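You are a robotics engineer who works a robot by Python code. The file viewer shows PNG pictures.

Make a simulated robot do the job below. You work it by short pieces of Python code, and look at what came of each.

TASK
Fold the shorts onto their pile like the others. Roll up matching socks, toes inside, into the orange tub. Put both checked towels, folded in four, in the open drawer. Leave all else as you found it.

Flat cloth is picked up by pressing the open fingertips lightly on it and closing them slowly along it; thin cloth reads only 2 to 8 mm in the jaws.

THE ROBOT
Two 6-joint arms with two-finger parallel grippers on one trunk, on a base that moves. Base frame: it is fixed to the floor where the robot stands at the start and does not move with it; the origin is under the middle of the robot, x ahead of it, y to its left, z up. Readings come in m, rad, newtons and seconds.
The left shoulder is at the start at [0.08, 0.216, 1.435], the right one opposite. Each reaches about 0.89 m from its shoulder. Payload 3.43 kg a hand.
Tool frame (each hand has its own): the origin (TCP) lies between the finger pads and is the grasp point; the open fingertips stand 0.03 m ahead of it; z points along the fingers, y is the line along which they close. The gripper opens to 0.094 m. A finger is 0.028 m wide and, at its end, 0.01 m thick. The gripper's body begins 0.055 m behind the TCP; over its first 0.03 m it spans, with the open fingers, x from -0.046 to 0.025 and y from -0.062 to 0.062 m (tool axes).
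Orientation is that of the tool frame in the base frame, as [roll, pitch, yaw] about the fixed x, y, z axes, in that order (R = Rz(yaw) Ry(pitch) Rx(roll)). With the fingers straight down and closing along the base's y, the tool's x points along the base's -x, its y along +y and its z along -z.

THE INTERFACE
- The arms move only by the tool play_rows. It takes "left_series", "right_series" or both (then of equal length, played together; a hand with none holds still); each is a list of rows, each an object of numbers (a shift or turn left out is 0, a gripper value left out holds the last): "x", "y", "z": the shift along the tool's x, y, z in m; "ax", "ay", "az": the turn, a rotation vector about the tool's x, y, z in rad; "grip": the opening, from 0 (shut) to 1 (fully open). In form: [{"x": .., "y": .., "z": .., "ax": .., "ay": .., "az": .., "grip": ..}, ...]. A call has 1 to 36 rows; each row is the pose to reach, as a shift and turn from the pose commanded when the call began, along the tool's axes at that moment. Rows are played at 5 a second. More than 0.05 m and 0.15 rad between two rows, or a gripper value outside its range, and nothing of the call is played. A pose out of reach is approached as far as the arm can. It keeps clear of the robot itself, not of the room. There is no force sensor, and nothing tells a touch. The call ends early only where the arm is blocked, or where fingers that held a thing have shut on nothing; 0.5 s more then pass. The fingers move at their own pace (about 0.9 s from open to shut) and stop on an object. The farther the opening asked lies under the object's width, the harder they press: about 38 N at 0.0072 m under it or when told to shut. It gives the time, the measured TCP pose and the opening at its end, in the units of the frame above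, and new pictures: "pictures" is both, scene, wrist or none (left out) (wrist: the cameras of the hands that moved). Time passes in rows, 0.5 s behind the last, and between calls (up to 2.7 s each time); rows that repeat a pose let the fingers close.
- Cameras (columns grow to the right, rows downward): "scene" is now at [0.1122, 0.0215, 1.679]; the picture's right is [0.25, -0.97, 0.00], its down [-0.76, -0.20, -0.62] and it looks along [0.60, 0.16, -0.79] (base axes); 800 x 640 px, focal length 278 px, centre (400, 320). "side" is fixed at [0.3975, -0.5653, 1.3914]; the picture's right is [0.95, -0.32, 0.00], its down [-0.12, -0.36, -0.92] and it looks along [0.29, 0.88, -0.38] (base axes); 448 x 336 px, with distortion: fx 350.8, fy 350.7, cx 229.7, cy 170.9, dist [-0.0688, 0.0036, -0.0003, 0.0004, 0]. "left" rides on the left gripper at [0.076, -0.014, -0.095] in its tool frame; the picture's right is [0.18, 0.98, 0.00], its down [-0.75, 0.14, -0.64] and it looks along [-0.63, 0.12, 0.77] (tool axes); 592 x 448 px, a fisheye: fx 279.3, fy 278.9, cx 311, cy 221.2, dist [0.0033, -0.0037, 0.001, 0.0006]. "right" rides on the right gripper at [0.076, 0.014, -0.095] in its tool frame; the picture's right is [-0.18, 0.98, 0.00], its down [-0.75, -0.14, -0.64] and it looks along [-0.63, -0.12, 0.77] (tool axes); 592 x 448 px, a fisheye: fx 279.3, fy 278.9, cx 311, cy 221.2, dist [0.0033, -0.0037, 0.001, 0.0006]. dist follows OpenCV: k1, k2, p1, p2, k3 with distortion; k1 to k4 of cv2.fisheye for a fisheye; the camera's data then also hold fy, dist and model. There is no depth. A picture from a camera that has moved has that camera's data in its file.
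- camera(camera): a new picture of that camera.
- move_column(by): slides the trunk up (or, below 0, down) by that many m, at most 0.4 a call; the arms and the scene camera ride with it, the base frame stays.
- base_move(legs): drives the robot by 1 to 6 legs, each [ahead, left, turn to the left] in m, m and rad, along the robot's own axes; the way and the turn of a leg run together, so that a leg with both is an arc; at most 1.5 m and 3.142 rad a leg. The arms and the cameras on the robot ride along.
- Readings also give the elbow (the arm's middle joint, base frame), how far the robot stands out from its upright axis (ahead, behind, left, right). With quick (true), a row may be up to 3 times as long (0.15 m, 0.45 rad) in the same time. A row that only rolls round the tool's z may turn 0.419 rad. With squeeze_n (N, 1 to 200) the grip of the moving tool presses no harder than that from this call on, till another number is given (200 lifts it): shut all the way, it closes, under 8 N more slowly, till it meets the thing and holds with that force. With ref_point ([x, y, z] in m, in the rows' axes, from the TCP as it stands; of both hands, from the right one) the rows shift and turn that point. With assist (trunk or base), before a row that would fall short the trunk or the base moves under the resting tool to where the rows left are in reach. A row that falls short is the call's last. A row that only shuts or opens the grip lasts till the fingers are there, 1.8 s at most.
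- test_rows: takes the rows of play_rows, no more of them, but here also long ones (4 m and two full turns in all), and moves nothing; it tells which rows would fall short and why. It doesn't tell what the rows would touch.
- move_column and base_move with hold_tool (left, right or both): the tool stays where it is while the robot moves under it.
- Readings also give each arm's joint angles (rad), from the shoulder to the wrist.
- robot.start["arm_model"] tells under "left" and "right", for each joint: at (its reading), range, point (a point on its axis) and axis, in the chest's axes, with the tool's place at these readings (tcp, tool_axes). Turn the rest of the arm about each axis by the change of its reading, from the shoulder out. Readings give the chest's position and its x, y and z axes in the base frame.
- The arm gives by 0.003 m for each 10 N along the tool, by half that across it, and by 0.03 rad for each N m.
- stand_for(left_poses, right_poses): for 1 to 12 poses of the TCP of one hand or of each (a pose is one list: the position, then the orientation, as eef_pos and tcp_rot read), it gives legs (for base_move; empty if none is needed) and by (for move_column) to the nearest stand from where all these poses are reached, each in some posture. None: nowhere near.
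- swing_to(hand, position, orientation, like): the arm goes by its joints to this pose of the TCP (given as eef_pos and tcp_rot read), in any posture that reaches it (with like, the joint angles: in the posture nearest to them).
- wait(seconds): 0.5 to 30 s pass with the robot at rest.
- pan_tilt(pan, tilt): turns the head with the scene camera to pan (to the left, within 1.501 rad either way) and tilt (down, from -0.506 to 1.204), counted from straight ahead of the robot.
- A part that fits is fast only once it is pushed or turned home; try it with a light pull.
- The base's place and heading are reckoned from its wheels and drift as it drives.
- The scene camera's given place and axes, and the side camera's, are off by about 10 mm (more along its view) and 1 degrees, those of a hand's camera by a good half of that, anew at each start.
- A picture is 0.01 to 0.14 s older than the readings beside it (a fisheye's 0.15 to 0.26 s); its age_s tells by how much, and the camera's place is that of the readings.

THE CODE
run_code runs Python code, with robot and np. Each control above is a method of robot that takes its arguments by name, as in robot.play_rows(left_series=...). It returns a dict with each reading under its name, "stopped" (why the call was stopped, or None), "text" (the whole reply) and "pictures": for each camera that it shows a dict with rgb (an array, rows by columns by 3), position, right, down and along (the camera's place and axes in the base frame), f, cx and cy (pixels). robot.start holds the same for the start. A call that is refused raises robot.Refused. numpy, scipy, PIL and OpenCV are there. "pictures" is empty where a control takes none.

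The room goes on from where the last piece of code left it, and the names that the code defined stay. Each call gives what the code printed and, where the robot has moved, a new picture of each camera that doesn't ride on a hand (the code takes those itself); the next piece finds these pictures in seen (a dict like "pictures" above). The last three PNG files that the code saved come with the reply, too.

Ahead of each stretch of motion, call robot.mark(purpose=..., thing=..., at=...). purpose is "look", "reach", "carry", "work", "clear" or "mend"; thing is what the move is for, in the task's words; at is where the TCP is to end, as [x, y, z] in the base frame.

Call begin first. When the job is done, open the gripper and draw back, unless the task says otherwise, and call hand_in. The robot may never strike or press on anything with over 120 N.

Request:
begin()

```text
The code runs in /workdir/runs/start0.
time: 0.0
left_eef_pos: [0.5386, 0.3417, 0.9992]
left_tcp_rot: [3.142, 0.0, -3.142]
left_gripper_width: 0.094
left_joint angles: [0.269, 0.38, 0.0, 1.597, 0.0, -1.979, -0.269]
left_elbow: [0.243, 0.26, 1.113]
right_eef_pos: [0.5882, -0.0558, 0.9995]
right_tcp_rot: [3.142, 0.0, 3.142]
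right_gripper_width: 0.094
right_joint angles: [-0.305, 0.541, 0.0, 1.337, 0.0, -1.878, 0.305]
right_elbow: [0.288, -0.15, 1.144]
trunk travel left (down, up): [-0.767, 0.073]
robot x, y, heading: [-0.0019, -0.0015, 0.001]
stands out: [0.64, 0.33, 0.4, 0.3]
chest position: [0.0004, 0.0001, 1.4352]
chest axes: [[1.0, 0.0, -0.0003], [0.0, 1.0, -0.0001], [0.0003, 0.0001, 1.0]]
head pan, tilt: [0.255, 0.906]
at 0 s; pictures: scene, side
```

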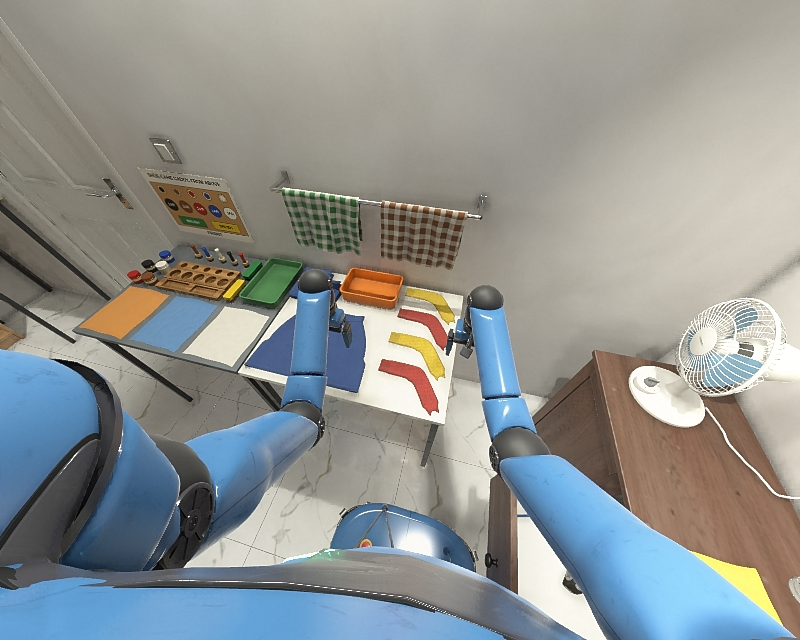

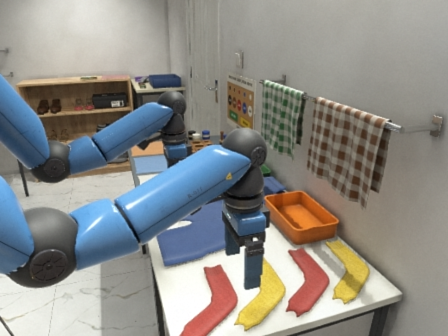

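```python
import json, os
from PIL import Image
print(robot.start.keys())
for k,v in robot.start.items():
    if k not in('pictures','text'): print(k, v)
print([m for m in dir(robot) if not m.startswith('_')])
P=robot.start['pictures']
for k in P: print(k,{a:b for a,b in P[k].items() if a!='rgb'})
def sv(name,rgb,scale=1,box=None):
    im=Image.fromarray(np.asarray(rgb).astype(np.uint8))
    if box: im=im.crop(box)
    if scale!=1: im=im.resize((int(im.width*scale),int(im.height*scale)),Image.LANCZOS)
    im.save(name)
L=robot.camera(camera='left'); R=robot.camera(camera='right')
print(L.keys())
l0=L['pictures']['left']; r0=R['pictures']['right']
print({a:b for a,b in l0.items() if a!='rgb'})
sv('l.png',l0['rgb'],2); sv('r.png',r0['rgb'],2)
sv('s.png',P['scene']['rgb'],4,(220,160,520,460))
```

```text
dict_keys(['stopped', 'text', 'time', 'left_eef_pos', 'left_tcp_rot', 'left_gripper_width', 'left_joint angles', 'left_elbow', 'right_eef_pos', 'right_tcp_rot', 'right_gripper_width', 'right_joint angles', 'right_elbow', 'trunk travel left (down, up)', 'robot x, y, heading', 'stands out', 'chest position', 'chest axes', 'head pan, tilt', 'pictures', 'arm_model'])
stopped None
time 0.0
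left_eef_pos [0.5386, 0.3417, 0.9992]
left_tcp_rot [3.142, 0.0, -3.142]
left_gripper_width 0.094
left_joint angles [0.269, 0.38, 0.0, 1.597, 0.0, -1.979, -0.269]
left_elbow [0.243, 0.26, 1.113]
right_eef_pos [0.5882, -0.0558, 0.9995]
right_tcp_rot [3.142, 0.0, 3.142]
right_gripper_width 0.094
right_joint angles [-0.305, 0.541, 0.0, 1.337, 0.0, -1.878, 0.305]
right_elbow [0.288, -0.15, 1.144]
trunk travel left (down, up) [-0.767, 0.073]
robot x, y, heading [-0.0019, -0.0015, 0.001]
stands out [0.64, 0.33, 0.4, 0.3]
chest position [0.0004, 0.0001, 1.4352]
chest axes [[1.0, 0.0, -0.0003], [0.0, 1.0, -0.0001], [0.0003, 0.0001, 1.0]]
head pan, tilt [0.255, 0.906]
arm_model {'left': {'at': [0.26826, 0.38135, 0.0, 1.59663, 0.00017, -1.97851, -0.26861], 'range': [[-1.8675, 1.8675], [-1.15192, 2.16421], [0.0, 0.0], [0.03491, 2.56563], [-2.86234, 2.86234], [-2.00713, 2.00713], [-3.00197, 3.00197]], 'point': [[0.0796, 0.2155, 0.1021], [0.0796, 0.2155, 0.0002], [0.1187, 0.2263, -0.1007], [0.2429, 0.2604, -0.3223], [0.347, 0.289, -0.3161], [0.5382, 0.3416, -0.2305], [0.5381, 0.3416, -0.3005]], 'axis': [[-0.0003, -0.0001, 1.0], [0.2651, -0.9642, 0.0], [0.0, 0.0, 0.0], [0.2651, -0.9642, 0.0], [-0.8853, -0.2434, -0.3962], [0.265, -0.9642, 0.0002], [0.0003, 0.0003, 1.0]], 'slides': [False, False, False, False, False, False, False], 'tcp': [0.5381, 0.3415, -0.4355], 'tool_axes': [[-1.0, 0.0004, 0.0003], [0.0004, 1.0, -0.0003], [-0.0003, -0.0003, -1.0]]}, 'right': {'at': [-0.30473, 0.54158, 0.0, 1.33675, -0.00035, -1.87797, 0.30508], 'range': [[-1.8675, 1.8675], [-1.15192, 2.16421], [0.0, 0.0], [0.03491, 2.56563], [-2.86234, 2.86234], [-2.00713, 2.00713], [-3.00197, 3.00197]], 'point': [[0.0796, -0.2157, 0.1021], [0.0796, -0.2157, 0.0002], [0.1331, -0.1989, -0.0929], [0.2882, -0.1501, -0.2912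], [0.3913, -0.1177, -0.2957], [0.5876, -0.0559, -0.2303], [0.5876, -0.0559, -0.3003]], 'axis': [[0.0003, 0.0001, -1.0], [0.3001, -0.9539, 0.0], [0.0, 0.0, 0.0], [0.3001, -0.9539, 0.0], [0.9091, 0.286, 0.303], [0.3, -0.9539, 0.0003], [0.0007, -0.0001, -1.0]], 'slides': [False, False, False, False, False, False, False], 'tcp': [0.5877, -0.0559, -0.4353], 'tool_axes': [[-1.0, 0.0003, -0.0007], [0.0003, 1.0, -0.0001], [0.0007, -0.0001, -1.0]]}}
['Refused', 'start']
scene {'position': array([0.1122, 0.0215, 1.679 ]), 'right': array([ 0.2528, -0.9675,  0.    ]), 'down': array([-0.7615, -0.1989, -0.6169]), 'along': array([ 0.5968,  0.1559, -0.7871]), 'f': 278.2, 'cx': 400.0, 'cy': 320.0, 'age_s': 0.032}
right {'position': array([ 0.5123, -0.0409,  1.0938]), 'right': array([0.1845, 0.9828, 0.0014]), 'down': array([ 0.7533, -0.1424,  0.6421]), 'along': array([ 0.6313, -0.1175, -0.7666]), 'f': 279.3, 'cx': 311.0, 'cy': 221.2, 'fy': 278.9, 'dist': array([ 0.0033, -0.0037,  0.001 ,  0.0006]), 'model': 'fisheye', 'age_s': 0.175}
left {'position': array([0.4625, 0.3271, 1.0951]), 'right': array([-0.1833,  0.9831,  0.001 ]), 'down': array([0.7541, 0.1399, 0.6417]), 'along': array([ 0.6307,  0.1184, -0.767 ]), 'f': 279.3, 'cx': 311.0, 'cy': 221.2, 'fy': 278.9, 'dist': array([ 0.0033, -0.0037,  0.001 ,  0.0006]), 'model': 'fisheye', 'age_s': 0.232}
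side {'position': array([ 0.3975, -0.5653,  1.3914]), 'right': array([ 0.949 , -0.3153,  0.    ]), 'down': array([-0.1206, -0.363 , -0.9239]), 'along': array([ 0.2913,  0.8768, -0.3825]), 'f': 350.8, 'cx': 229.7, 'cy': 170.9, 'fy': 350.7, 'dist': array([-0.0688,  0.0036, -0.0003,  0.0004,  0.    ]), 'model': 'radial', 'age_s': 0.037}
dict_keys(['stopped', 'text', 'taken', 'pictures'])
{'position': array([0.4625, 0.3271, 1.0951]), 'right': array([-0.1833,  0.9831,  0.001 ]), 'down': array([0.7541, 0.1399, 0.6417]), 'along': array([ 0.6307,  0.1184, -0.767 ]), 'f': 279.3, 'cx': 311.0, 'cy': 221.2, 'fy': 278.9, 'dist': array([ 0.0033, -0.0037,  0.001 ,  0.0006]), 'model': 'fisheye', 'age_s': 0.232}
at 0 s; pictures: l.png, r.png, s.png
```

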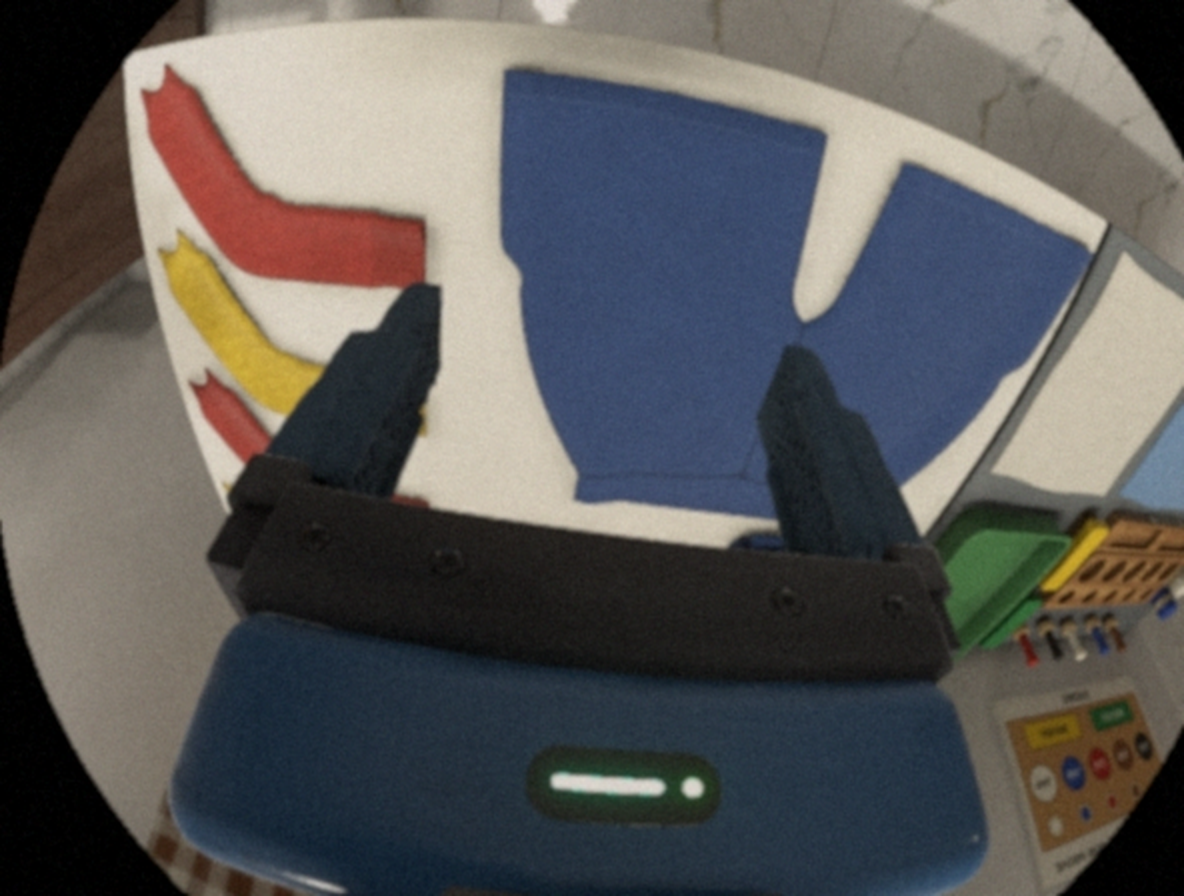

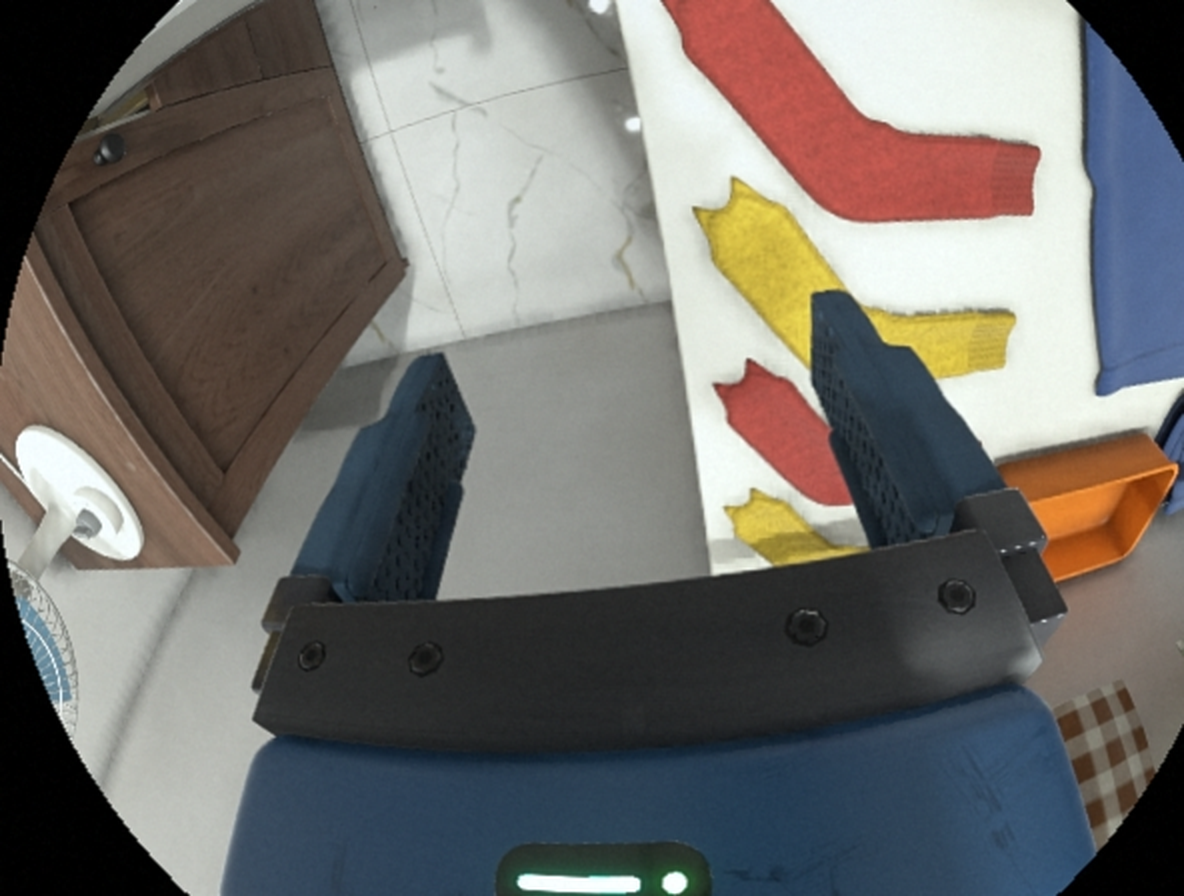

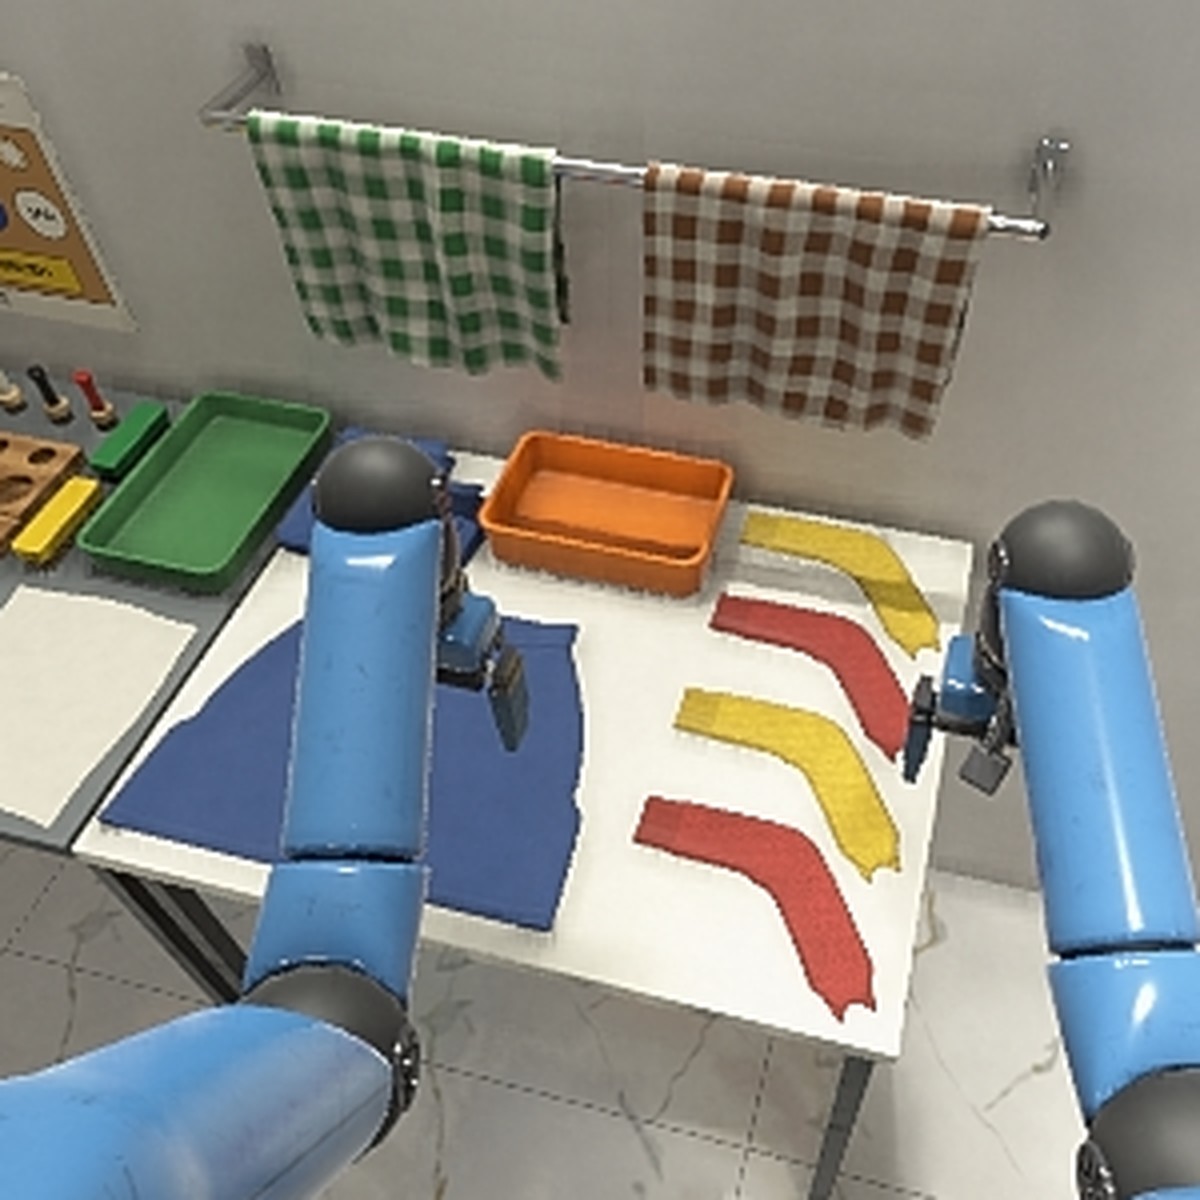

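```python
import cv2
from scipy.spatial.transform import Rotation as Rot
from PIL import ImageDraw
def camR(c): return np.array([c['right'],c['down'],c['along']]).T
def KD(c):
    K=np.array([[c['f'],0,c['cx']],[0,c.get('fy',c['f']),c['cy']],[0,0,1.]]); return K
def rays(c,uv):
    uv=np.asarray(uv,float).reshape(-1,1,2)
    K=KD(c); m=c.get('model')
    if m=='fisheye':
        x=(uv[:,0,0]-K[0,2])/K[0,0]; y=(uv[:,0,1]-K[1,2])/K[1,1]
        td=np.hypot(x,y)+1e-12; k=c['dist']; t=td.copy()
        for _ in range(20): t=td/(1+k[0]*t**2+k[1]*t**4+k[2]*t**6+k[3]*t**8)
        d=np.c_[x/td*np.sin(t),y/td*np.sin(t),np.cos(t)]
    else:
        n=cv2.undistortPoints(uv,K,np.array(c['dist'],float) if m else None)[:,0]
        d=np.c_[n,np.ones(len(n))]
    d=d@camR(c).T
    return d/np.linalg.norm(d,axis=1)[:,None]
def proj(c,X):
    X=np.asarray(X,float).reshape(-1,3); q=(X-c['position'])@camR(c); K=KD(c); m=c.get('model')
    if m=='fisheye':
        r=np.hypot(q[:,0],q[:,1])+1e-12; t=np.arctan2(r,q[:,2]); k=c['dist']
        td=t*(1+k[0]*t**2+k[1]*t**4+k[2]*t**6+k[3]*t**8)
        x=q[:,0]/r*td; y=q[:,1]/r*td
    else:
        z=np.where(q[:,2]>1e-3,q[:,2],1e-3)
        x=q[:,0]/z; y=q[:,1]/z
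        if m:
            k1,k2,p1,p2,k3=c['dist']; r2=x*x+y*y; f=1+k1*r2+k2*r2**2+k3*r2**3
            x,y=x*f+2*p1*x*y+p2*(r2+2*x*x), y*f+p1*(r2+2*y*y)+2*p2*x*y
    return np.c_[K[0,0]*x+K[0,2],K[1,1]*y+K[1,2]]
def onz(c,uv,z):
    d=rays(c,uv); t=(z-c['position'][2])/d[:,2]; return c['position']+d*t[:,None]
def onx(c,uv,x):
    d=rays(c,uv); t=(x-c['position'][0])/d[:,0]; return c['position']+d*t[:,None]
def tri(*obs):
    A=np.zeros((3,3)); b=np.zeros(3); L=[]
    for c,uv in obs:
        d=rays(c,uv)[0]; M=np.eye(3)-np.outer(d,d); A+=M; b+=M@c['position']; L.append((M,c['position']))
    X=np.linalg.solve(A,b); return X.round(4),[round(float(np.linalg.norm(M@(X-p))),4) for M,p in L]
def top(c,z,xr=(0.3,1.0),yr=(-0.1,0.9),s=1200,grid=0.05,name=None,pts=None):
    # picture from above: up = +x, left = +y
    W=int((yr[1]-yr[0])*s); H=int((xr[1]-xr[0])*s)
    u,v=np.meshgrid(np.arange(W),np.arange(H))
    X=np.c_[(xr[1]-v/s).ravel(),(yr[1]-u/s).ravel(),np.full(W*H,z)]
    p=proj(c,X).astype(np.float32)
    im=cv2.remap(np.asarray(c['rgb']).astype(np.uint8),p[:,0].reshape(H,W),p[:,1].reshape(H,W),cv2.INTER_CUBIC)
    I=Image.fromarray(im)
    if grid:
        d=ImageDraw.Draw(I,'RGBA')
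        for x in np.arange(np.ceil(xr[0]/grid-1e-6)*grid,xr[1]+1e-6,grid):
            d.line([(0,(xr[1]-x)*s),(W,(xr[1]-x)*s)],fill=(0,255,255,70)); d.text((2,(xr[1]-x)*s-11),'%.2f'%x,fill=(255,0,255,255))
        for y in np.arange(np.ceil(yr[0]/grid-1e-6)*grid,yr[1]+1e-6,grid):
            d.line([((yr[1]-y)*s,0),((yr[1]-y)*s,H)],fill=(0,255,255,70)); d.text(((yr[1]-y)*s+2,2),'%.2f'%y,fill=(255,0,255,255))
        if pts is not None:
            for q in pts:
                a,b=(yr[1]-q[1])*s,(xr[1]-q[0])*s; d.ellipse([a-4,b-4,a+4,b+4],outline=(0,255,0,255),width=2)
    if name: I.save(name)
    return im
s0=P['scene']; d0=P['side']
def S4(u,v): return (220+(u+.5)/4-.5,160+(v+.5)/4-.5)
def H2(u,v): return ((u+.5)/2-.5,(v+.5)/2-.5)
print('near red cuff near', tri((s0,S4(634,841)),(l0,H2(425,219)),(r0,H2(1040,146))))
print('near red cuff far', tri((s0,S4(648,798)),(r0,H2(1033,213))))
print('red toe tips', tri((s0,S4(839,1021)),(l0,H2(167,66))),tri((s0,S4(875,1009)),(l0,H2(143,90))))
print('yel toe', tri((s0,S4(868,882)),(l0,H2(181,230)),(r0,H2(735,178))))
print('table near right corner', tri((s0,S4(898,1056)),(l0,H2(126,56))))
print('shorts right hem', tri((s0,S4(552,931)),(l0,H2(505,71))))
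print('shorts waist right', tri((s0,S4(577,625)),(l0,H2(576,499)),(r0,H2(1098,394))))
print('shorts left hem', tri((s0,S4(99,820)),(l0,H2(1090,252))))
print('table far right', tri((s0,S4(972,545)),(d0,(402,294))))
print('rail right end', tri((s0,S4(1045,230)),(d0,(402,129))))
sv('d.png',d0['rgb'],3); sv('s.png',s0['rgb'],3,(440,280,800,640))
```

```text
near red cuff near (array([0.5734, 0.2251, 0.7645]), [0.0115, 0.0043, 0.0077])
near red cuff far (array([0.621 , 0.227 , 0.7602]), [0.0104, 0.0104])
red toe tips (array([0.4619, 0.0056, 0.7421]), [0.008, 0.008]) (array([ 0.4781, -0.0214,  0.7432]), [0.0067, 0.0067])
yel toe (array([0.5946, 0.0096, 0.7474]), [0.0104, 0.0048, 0.0067])
table near right corner (array([ 0.4473, -0.0476,  0.7356]), [0.0074, 0.0074])
shorts right hem (array([0.4757, 0.2656, 0.7422]), [0.0086, 0.0086])
shorts waist right (array([0.7942, 0.3518, 0.7701]), [0.0088, 0.0023, 0.0067])
shorts left hem (array([0.4789, 0.7506, 0.7133]), [0.0042, 0.0042])
table far right (array([ 1.0452, -0.0362,  0.7407]), [0.0089, 0.0089])
rail right end (array([ 0.9461, -0.0248,  1.1957]), [0.0056, 0.0056])
at 0 s; pictures: d.png, s.png
```

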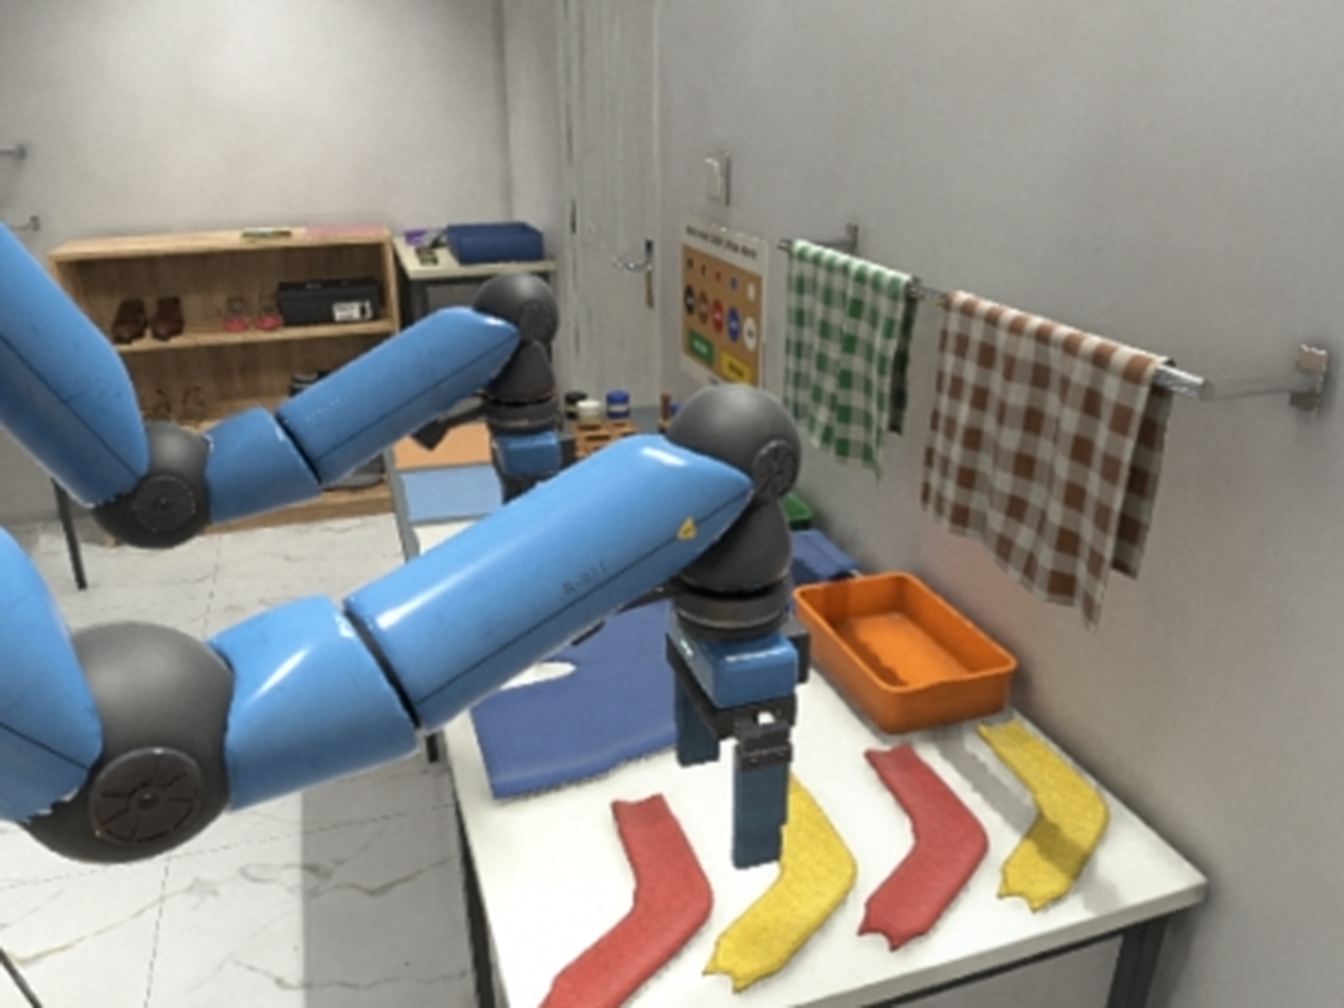

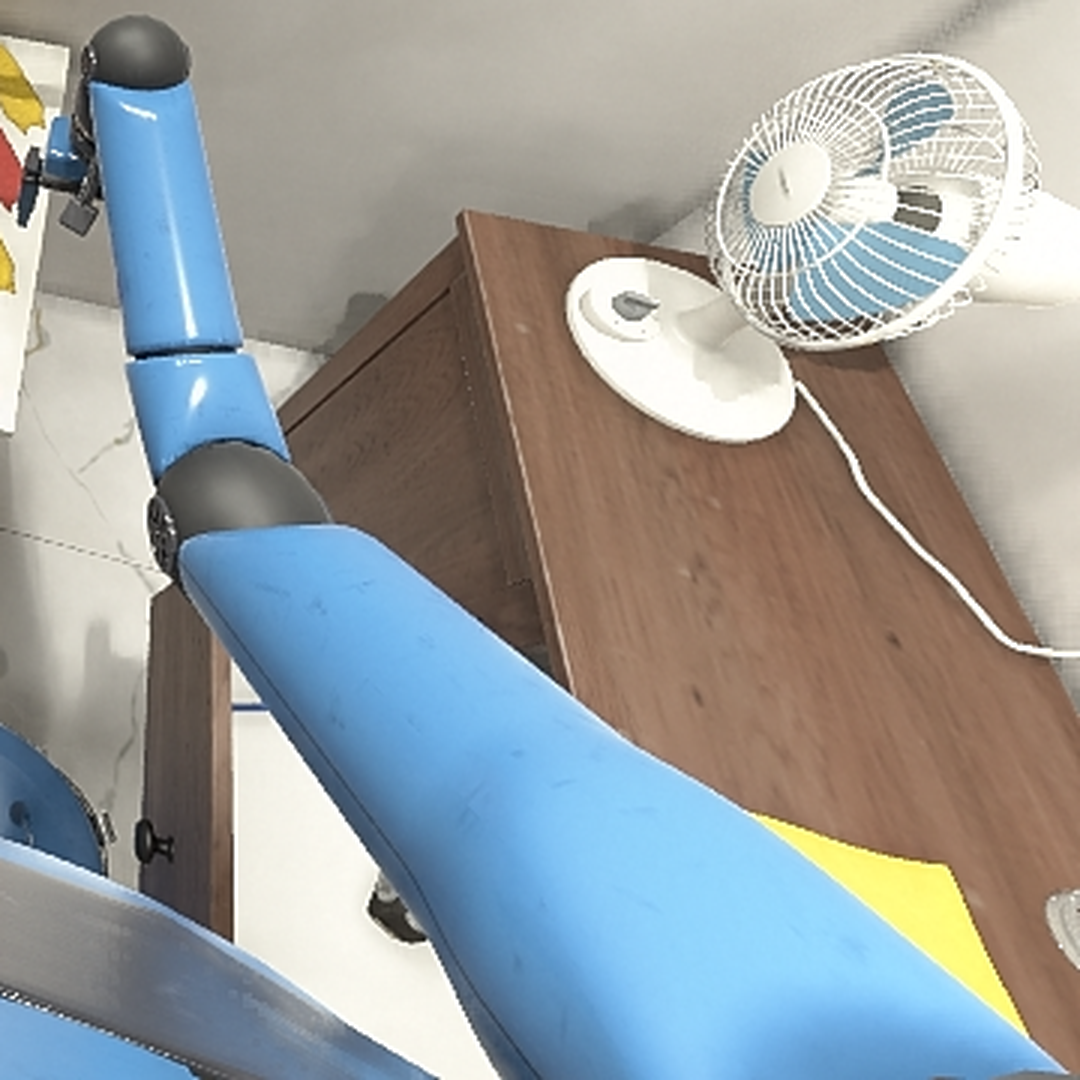

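```python
top(s0,0.745,(0.35,1.15),(-0.1,0.9),name='t1.png');top(l0,0.745,(0.35,1.15),(-0.1,0.9),name='t2.png');top(d0,0.745,(0.35,1.15),(-0.1,0.9),name='t3.png');
```

```text
at 0 s; pictures: t1.png, t2.png, t3.png
```

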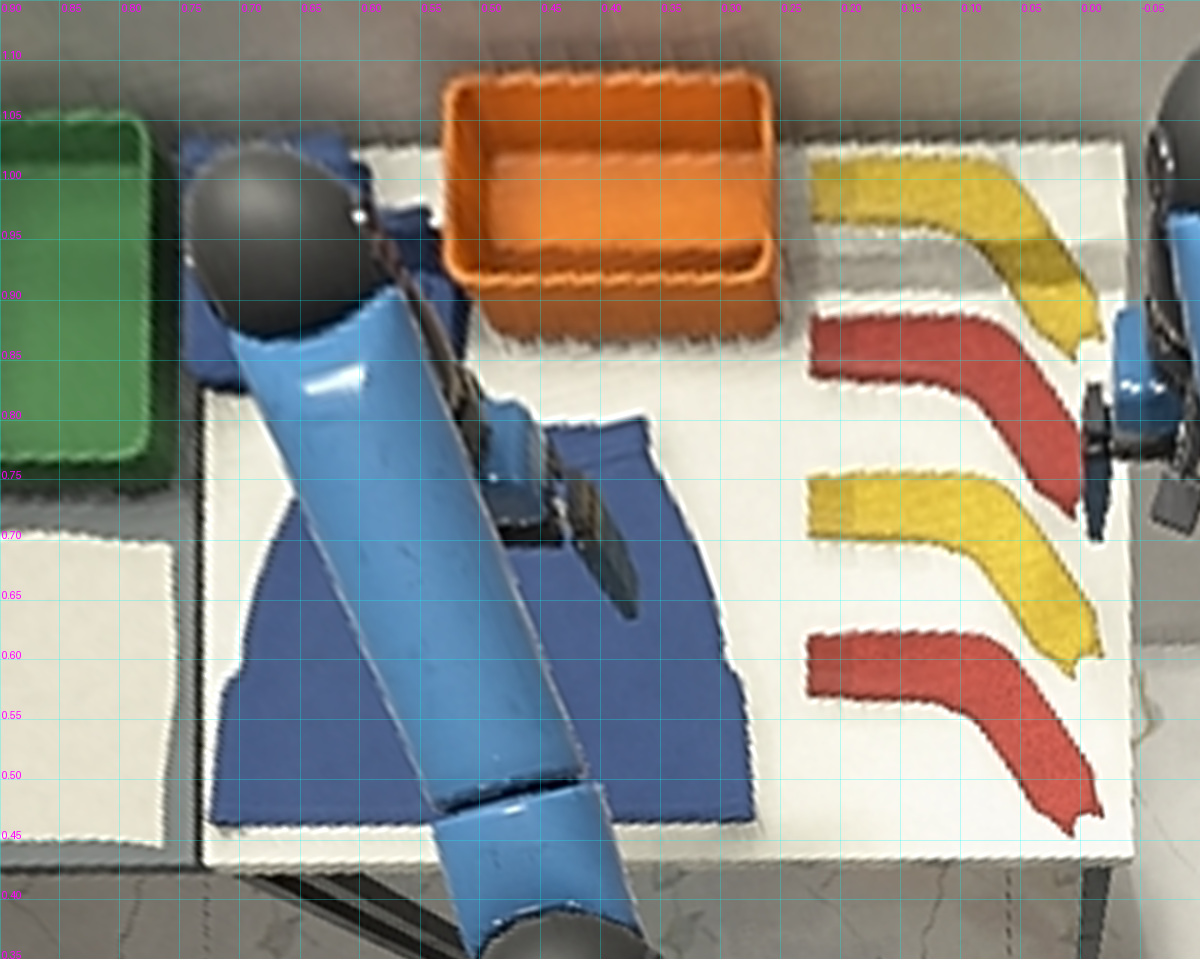

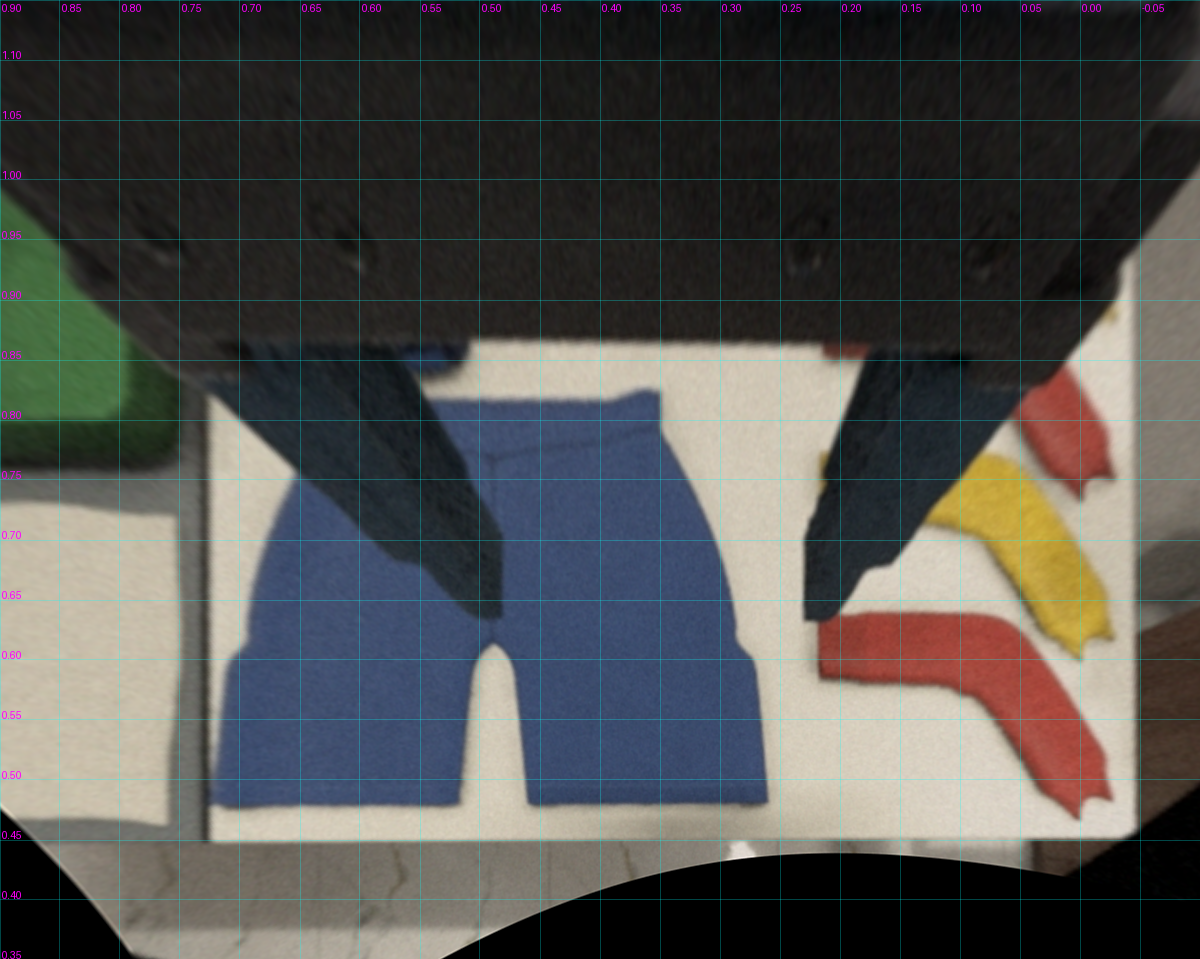

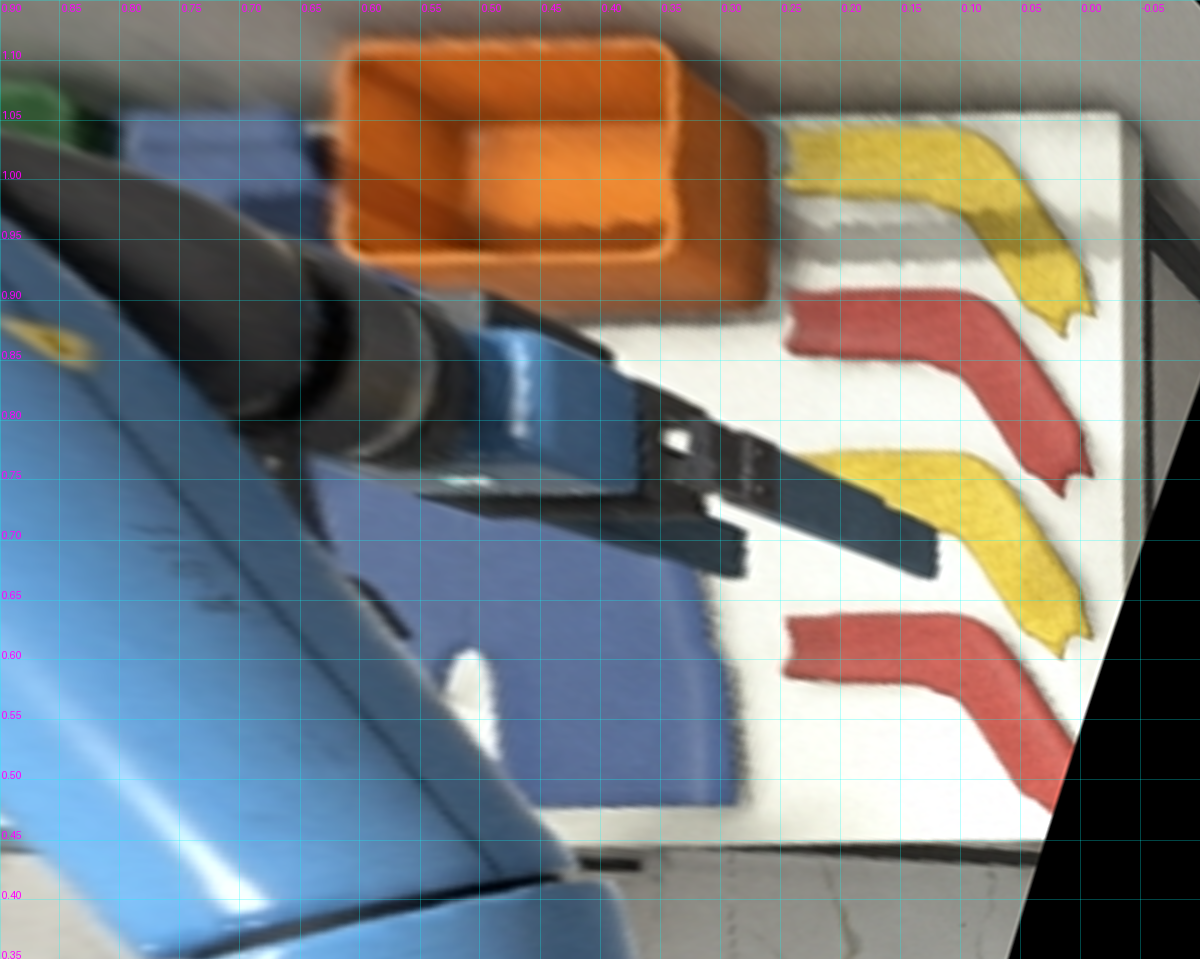

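```python
import time
print(os.cpu_count())
AM=robot.start['arm_model']
def fk(hand,q,chest=None,cR=None,allp=False):
    m=AM[hand]; R=np.eye(3); t=np.zeros(3); pts=[]
    for i in range(7):
        a=np.array(m['axis'][i]); p=np.array(m['point'][i]); pts.append(R@p+t)
        if np.linalg.norm(a)<0.5: continue
        Ri=Rot.from_rotvec(a/np.linalg.norm(a)*(q[i]-m['at'][i])).as_matrix()
        t=R@(p-Ri@p)+t; R=R@Ri
    p=R@np.array(m['tcp'])+t; Rt=R@np.array(m['tool_axes']).T
    if chest is not None:
        cR=np.eye(3) if cR is None else cR
        p=cR@p+chest; Rt=cR@Rt; pts=[cR@a+chest for a in pts]
    return (p,Rt,np.array(pts)) if allp else (p,Rt)
for h in('left','right'):
    p,R_,pts=fk(h,[0]*7,allp=True); print(h,p.round(3),R_.round(2),pts.round(3))
for z in (0.1,0.2,0.3,0.4): print(z,onz(s0,[(378,504),(335,530),(474,560)],z).round(2).tolist())
for z in (0.7,0.8,0.9,1.0): print(z,onz(s0,[(594,350),(630,510),(517,590),(517,500),(733,398)],z).round(2).tolist())
print('dresser corner',tri((s0,(594,350)),(r0,H2(240,562))))
print('towels',onx(s0,[S4(248,113),S4(553,150),S4(648,165),S4(988,210),S4(314,338),S4(560,378),S4(644,388),S4(930,438),S4(205,118)],0.93).round(3))
print(onx(d0,[(793/3,240/3),(912/3,280/3),(950/3,292/3),(1160/3,362/3),(783/3,400/3),(878/3,475/3),(922/3,510/3),(1090/3,628/3)],0.94).round(3))
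sv('s.png',s0['rgb'],12,(275,255,355,315))
sv('d.png',d0['rgb'],12,(245,160,315,215))
sv('r.png',r0['rgb'],8,(520,160,592,290))
```

```text
2
left [ 0.08   0.216 -0.885] [[-1. -0.  0.]
 [-0.  1.  0.]
 [-0.  0. -1.]] [[ 0.08   0.216  0.102]
 [ 0.08   0.216  0.   ]
 [ 0.08   0.216 -0.109]
 [ 0.117  0.216 -0.362]
 [ 0.08   0.216 -0.464]
 [ 0.08   0.216 -0.68 ]
 [ 0.08   0.216 -0.75 ]]
right [ 0.08  -0.216 -0.885] [[-1. -0.  0.]
 [-0.  1.  0.]
 [-0.  0. -1.]] [[ 0.08  -0.216  0.102]
 [ 0.08  -0.216  0.   ]
 [ 0.08  -0.216 -0.108]
 [ 0.117 -0.216 -0.362]
 [ 0.08  -0.216 -0.464]
 [ 0.08  -0.216 -0.68 ]
 [ 0.08  -0.216 -0.75 ]]
0.1 [[0.21, 0.15, 0.1], [0.07, 0.31, 0.1], [0.12, -0.31, 0.1]]
0.2 [[0.2, 0.15, 0.2], [0.07, 0.3, 0.2], [0.12, -0.28, 0.2]]
0.3 [[0.2, 0.14, 0.3], [0.07, 0.28, 0.3], [0.12, -0.26, 0.3]]
0.4 [[0.19, 0.13, 0.4], [0.07, 0.26, 0.4], [0.12, -0.24, 0.4]]
0.7 [[0.9, -0.6, 0.7], [0.34, -0.61, 0.7], [0.09, -0.29, 0.7], [0.29, -0.29, 0.7], [0.81, -1.06, 0.7]]
0.8 [[0.82, -0.53, 0.8], [0.32, -0.55, 0.8], [0.09, -0.26, 0.8], [0.27, -0.26, 0.8], [0.74, -0.95, 0.8]]
0.9 [[0.74, -0.47, 0.9], [0.3, -0.48, 0.9], [0.09, -0.23, 0.9], [0.25, -0.23, 0.9], [0.67, -0.84, 0.9]]
1.0 [[0.66, -0.41, 1.0], [0.27, -0.42, 1.0], [0.09, -0.2, 1.0], [0.23, -0.2, 1.0], [0.6, -0.73, 1.0]]
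dresser corner (array([ 0.8562, -0.5514,  0.7746]), [0.0097, 0.0097])
towels [[0.93  0.658 1.204]
 [0.93  0.378 1.209]
 [0.93  0.297 1.207]
 [0.93  0.023 1.209]
 [0.93  0.67  0.968]
 [0.93  0.401 0.971]
 [0.93  0.313 0.976]
 [0.93  0.033 0.975]
 [0.93  0.703 1.194]]
[[0.94  0.658 1.207]
 [0.94  0.363 1.207]
 [0.94  0.292 1.208]
 [0.94  0.011 1.209]
 [0.94  0.672 0.996]
 [0.94  0.404 0.985]
 [0.94  0.307 0.981]
 [0.94  0.038 0.982]]
at 0 s; pictures: s.png, d.png, r.png
```

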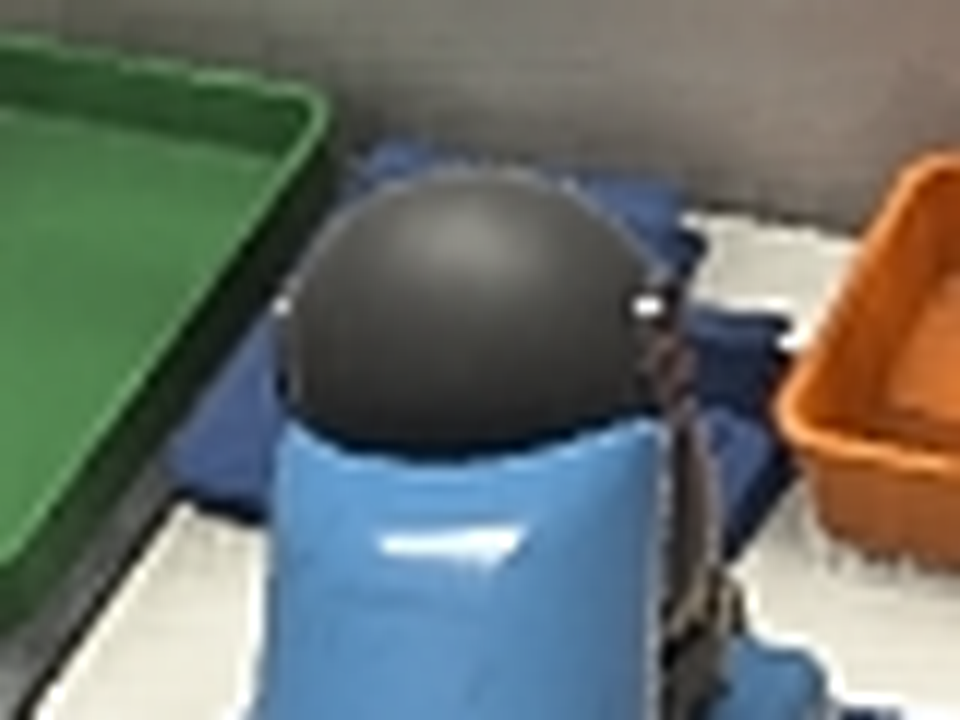

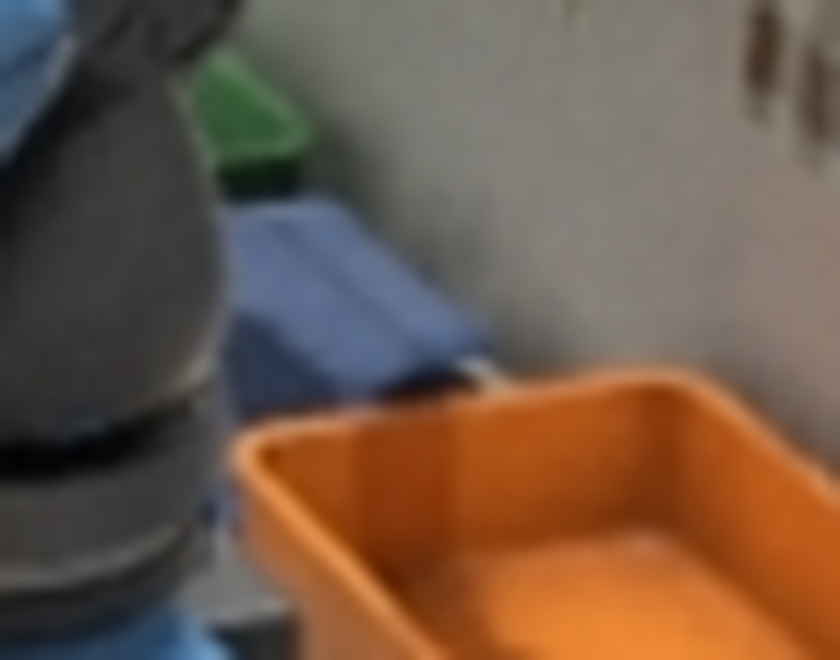

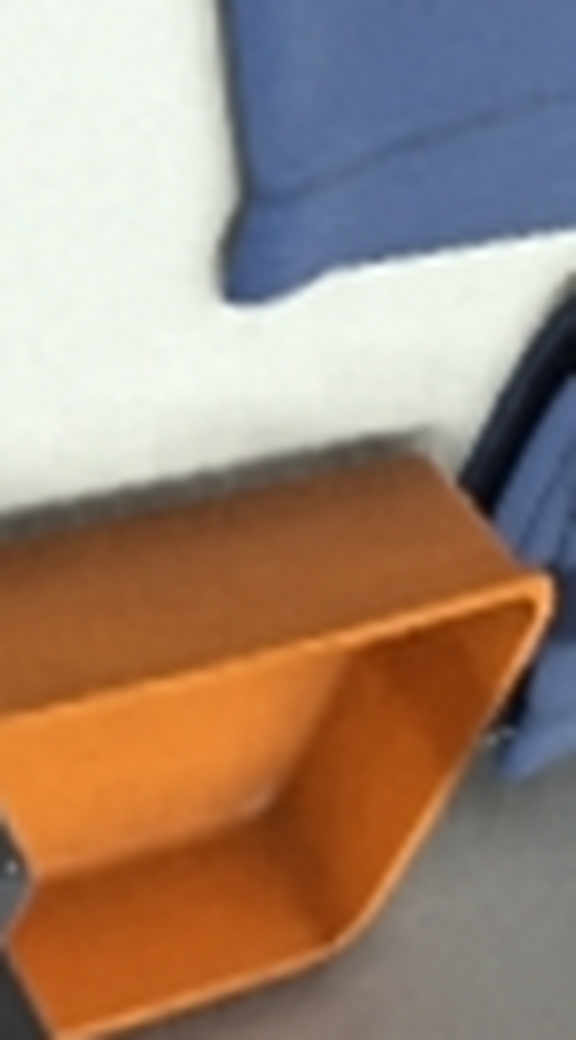

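```python
L1=np.hypot(0.037,0.362); a1=np.arctan2(0.037,0.362)
L2=np.hypot(0.037,0.318); a2=np.arctan2(0.037,0.318)
def Rz(a): return Rot.from_euler('z',a).as_matrix()
def Ry(a): return Rot.from_euler('y',a).as_matrix()
def Rx(a): return Rot.from_euler('x',a).as_matrix()
R0=np.diag([-1.,1,-1])
for h in('left','right'):
    m=AM[h]
    # axes at zero
    out=[]
    for i in (0,1,3,4,5,6):
        q=np.zeros(7); q[i]=0.1
        out.append((Rot.from_matrix(fk(h,q)[1]@fk(h,np.zeros(7))[1].T).as_rotvec()*10).round(2).tolist())
    print(h,out)
def ik(hand,p,R,base,flip=False):
    # base=(x,y,heading,chest z)
    sg=1 if hand=='left' else -1
    B=Rz(base[2]); c=np.array([base[0],base[1],base[3]])
    pl=B.T@(np.asarray(p)-c); Rl=B.T@R
    w=pl-0.205*Rl[:,2]; s=np.array([0.0796,0.2156*sg,0]); d=w-s
    yaw=np.arctan2(d[1],d[0]); r=np.hypot(d[0],d[1]); D=np.linalg.norm(d)
    ce=(D*D-L1*L1-L2*L2)/(2*L1*L2); short=max(0,D-(L1+L2-0.004))
    e=np.arccos(np.clip(ce,-1,1)); q4=e+a1+a2
    ph=np.arctan2(r,-d[2]); q2=ph-np.arctan2(L2*np.sin(e),L1+L2*np.cos(e))-a1
    R3=Rz(yaw)@Ry(-(q2+q4))
    M=R3.T@Rl@R0.T  # = Rz(t5) Ry(t6) Rz(t7)
    t6=np.arccos(np.clip(M[2,2],-1,1)); t5=np.arctan2(M[1,2],M[0,2]); t7=np.arctan2(M[2,1],-M[2,0])
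    if flip: t6=-t6; t5=(t5+2*np.pi)%(2*np.pi)-np.pi; t7=(t7+2*np.pi)%(2*np.pi)-np.pi
    q=np.array([sg*yaw,q2,0,q4,sg*t5,-t6,sg*t7])
    el=s+Rz(yaw)@np.array([L1*np.sin(q2+a1),0,-L1*np.cos(q2+a1)])
    return q,short,[B@v+c for v in (s,el,w)]
for h in('left','right'):
    print(ik(h,robot.start[h+'_eef_pos'],R0,(0,0,0,1.4352))[0].round(3),robot.start[h+'_joint angles'])
    Rt=Rot.from_rotvec([0.3,0.2,0.4]).as_matrix()@R0
    q=ik(h,[0.5,0.1,1.0],Rt,(0,0,0,1.4352))[0]; p,R_=fk(h,q,np.array([0,0,1.4352])); print(p.round(3),np.abs(R_-Rt).max())
```

```text
left [[-0.0, -0.0, 1.0], [0.0, -1.0, -0.0], [0.0, -1.0, -0.0], [-0.0, -0.0, 1.0], [0.0, -1.0, -0.0], [-0.0, -0.0, 1.0]]
right [[0.0, 0.0, -1.0], [0.0, -1.0, -0.0], [0.0, -1.0, -0.0], [0.0, 0.0, -1.0], [0.0, -1.0, -0.0], [0.0, 0.0, -1.0]]
[ 0.268  0.382  0.     1.594  0.    -1.975 -0.268] [0.269, 0.38, 0.0, 1.597, 0.0, -1.979, -0.269]
[0.5 0.1 1. ] 0.00014886064362634732
[-0.304  0.543  0.     1.333 -0.    -1.876  0.304] [-0.305, 0.541, 0.0, 1.337, 0.0, -1.878, 0.305]
[0.5 0.1 1. ] 0.000300015455551611
at 0 s; pictures: none, as the robot has not moved
```

```python
RNG=np.array(AM['left']['range'])
def segd(a,b,c,d):
    t=np.linspace(0,1,9)[:,None]; Pp=a+(b-a)*t; v=d-c
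    s=np.clip((Pp-c)@v/(v@v+1e-12),0,1)[:,None]; return np.linalg.norm(Pp-(c+v*s),axis=1).min()
def caps(hand,p,R,base,flip=False):
    q,sh,(s,e,w)=ik(hand,p,R,base,flip); p=np.asarray(p)
    z=R[:,2]; x=R[:,0]; y=R[:,1]
    C=[(s,e,0.065),(e,w,0.055),(w,p-0.1*z,0.045),(p-0.075*z-0.045*y,p-0.075*z+0.045*y,0.035),(p-0.11*z+0.03*x,p-0.11*z+0.08*x,0.025),(p-0.05*z,p+0.02*z,0.02)]
    mar=min(min(q[i]-RNG[i,0],RNG[i,1]-q[i]) for i in(0,1,3,4,5,6))
    return C,q,sh,mar
def clear(CL,CR): return min(segd(a,b,c,d)-r1-r2 for a,b,r1 in CL for c,d,r2 in CR)
def torso(C,base):
    B=Rz(base[2]); c=np.array([base[0],base[1],base[3]])
    return min(segd(a,b,c+B@np.array([0,y,0]),c+B@np.array([0,y*0.6,-0.8]))-r-0.11 for a,b,r in C[1:] for y in(-0.05,0.05))
def TR(yaw=0,fwd=0,side=0):
    # fingers down, leaned forward (tips ahead) by fwd, tips to the left by side, then turned by yaw; degrees
    return Rz(np.radians(yaw))@Rx(np.radians(side))@Ry(-np.radians(fwd))@R0
print(TR(0,30,0)[:,2],TR(0,0,30)[:,2])
near=[(0.505,0.705,0.775),(0.505,0.49,0.95),(0.505,0.275,0.785)]
far=[(0.79,0.615,0.775),(0.79,0.49,0.88),(0.79,0.365,0.785)]
import itertools
res=[]
t0=time.time()
for nh,fh in(('left','right'),('right','left')):
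  for bx,by,hd,cz in itertools.product((0.1,0.2),np.arange(0.1,0.95,0.1),(0,15,30,45),(1.15,1.3,1.42)):
    base=(bx,by,np.radians(hd)*(1 if nh=='left' else -1),cz); sc=[];ch=[]
    for i,opts in((0,[(0,0),(20,0)]),(2,[(0,0),(0,35),(25,0),(25,35)])):
        A=[(o,)+caps(nh,near[i],TR(0,*o),base) for o in opts]; Bq=[(o,)+caps(fh,far[i],TR(0,*o),base) for o in opts]
        A=[a for a in A if a[3]==0 and a[4]>0.05]; Bq=[a for a in Bq if a[3]==0 and a[4]>0.05]
        if not A or not Bq: sc.append(-1);break
        b=max((min(clear(a[1],b[1]),torso(a[1],base)+0.02),a[0],b[0]) for a in A for b in Bq); sc.append(b[0]); ch.append(b[1:])
    res.append((round(min(sc),3),nh,np.round(base,2).tolist(),np.round(sc,3).tolist(),ch))
res.sort(key=lambda r:-r[0])
for r in res[:15]: print(r)
print(time.time()-t0)
```

```text
[ 0.5        0.        -0.8660254] [ 0.         0.5       -0.8660254]
(np.float64(-0.006), 'left', [0.2, 0.2, 0.79, 1.15], [0.145, -0.006], [((20, 0), (0, 0)), ((25, 0), (25, 35))])
(np.float64(-0.013), 'left', [0.2, 0.3, 0.52, 1.3], [0.082, -0.013], [((0, 0), (20, 0)), ((0, 0), (0, 35))])
(np.float64(-0.02), 'right', [0.2, 0.7, -0.52, 1.3], [-0.02, 0.108], [((20, 0), (0, 0)), ((25, 35), (25, 0))])
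(np.float64(-0.024), 'left', [0.1, 0.5, 0.26, 1.3], [0.065, -0.024], [((0, 0), (20, 0)), ((25, 0), (0, 0))])
(np.float64(-0.024), 'right', [0.2, 0.5, -0.26, 1.42], [-0.024, 0.048], [((20, 0), (0, 0)), ((0, 35), (25, 0))])
(np.float64(-0.028), 'left', [0.2, 0.5, 0.26, 1.42], [0.047, -0.028], [((20, 0), (20, 0)), ((25, 0), (0, 35))])
(np.float64(-0.029), 'right', [0.2, 0.6, -0.52, 1.42], [-0.029, 0.115], [((0, 0), (0, 0)), ((0, 35), (25, 0))])
(np.float64(-0.03), 'right', [0.1, 0.5, -0.26, 1.3], [-0.03, 0.093], [((20, 0), (0, 0)), ((0, 35), (25, 0))])
(np.float64(-0.033), 'left', [0.1, 0.5, 0.52, 1.3], [0.068, -0.033], [((0, 0), (20, 0)), ((25, 0), (0, 0))])
(np.float64(-0.033), 'left', [0.2, 0.4, 0.52, 1.42], [0.057, -0.033], [((0, 0), (20, 0)), ((0, 0), (0, 35))])
(np.float64(-0.035), 'right', [0.2, 0.8, -0.79, 1.15], [-0.035, 0.152], [((20, 0), (20, 0)), ((25, 0), (0, 0))])
(np.float64(-0.039), 'left', [0.1, 0.3, 0.79, 1.3], [0.109, -0.039], [((20, 0), (20, 0)), ((25, 35), (0, 35))])
(np.float64(-0.039), 'left', [0.2, 0.4, 0.26, 1.3], [0.038, -0.039], [((0, 0), (20, 0)), ((25, 35), (0, 0))])
(np.float64(-0.04), 'left', [0.2, 0.6, 0.0, 1.3], [0.047, -0.04], [((0, 0), (20, 0)), ((25, 0), (0, 35))])
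(np.float64(-0.04), 'left', [0.2, 0.6, 0.26, 1.3], [0.042, -0.04], [((0, 0), (20, 0)), ((25, 0), (0, 35))])
3.068004846572876
at 0 s; pictures: none, as the robot has not moved
```

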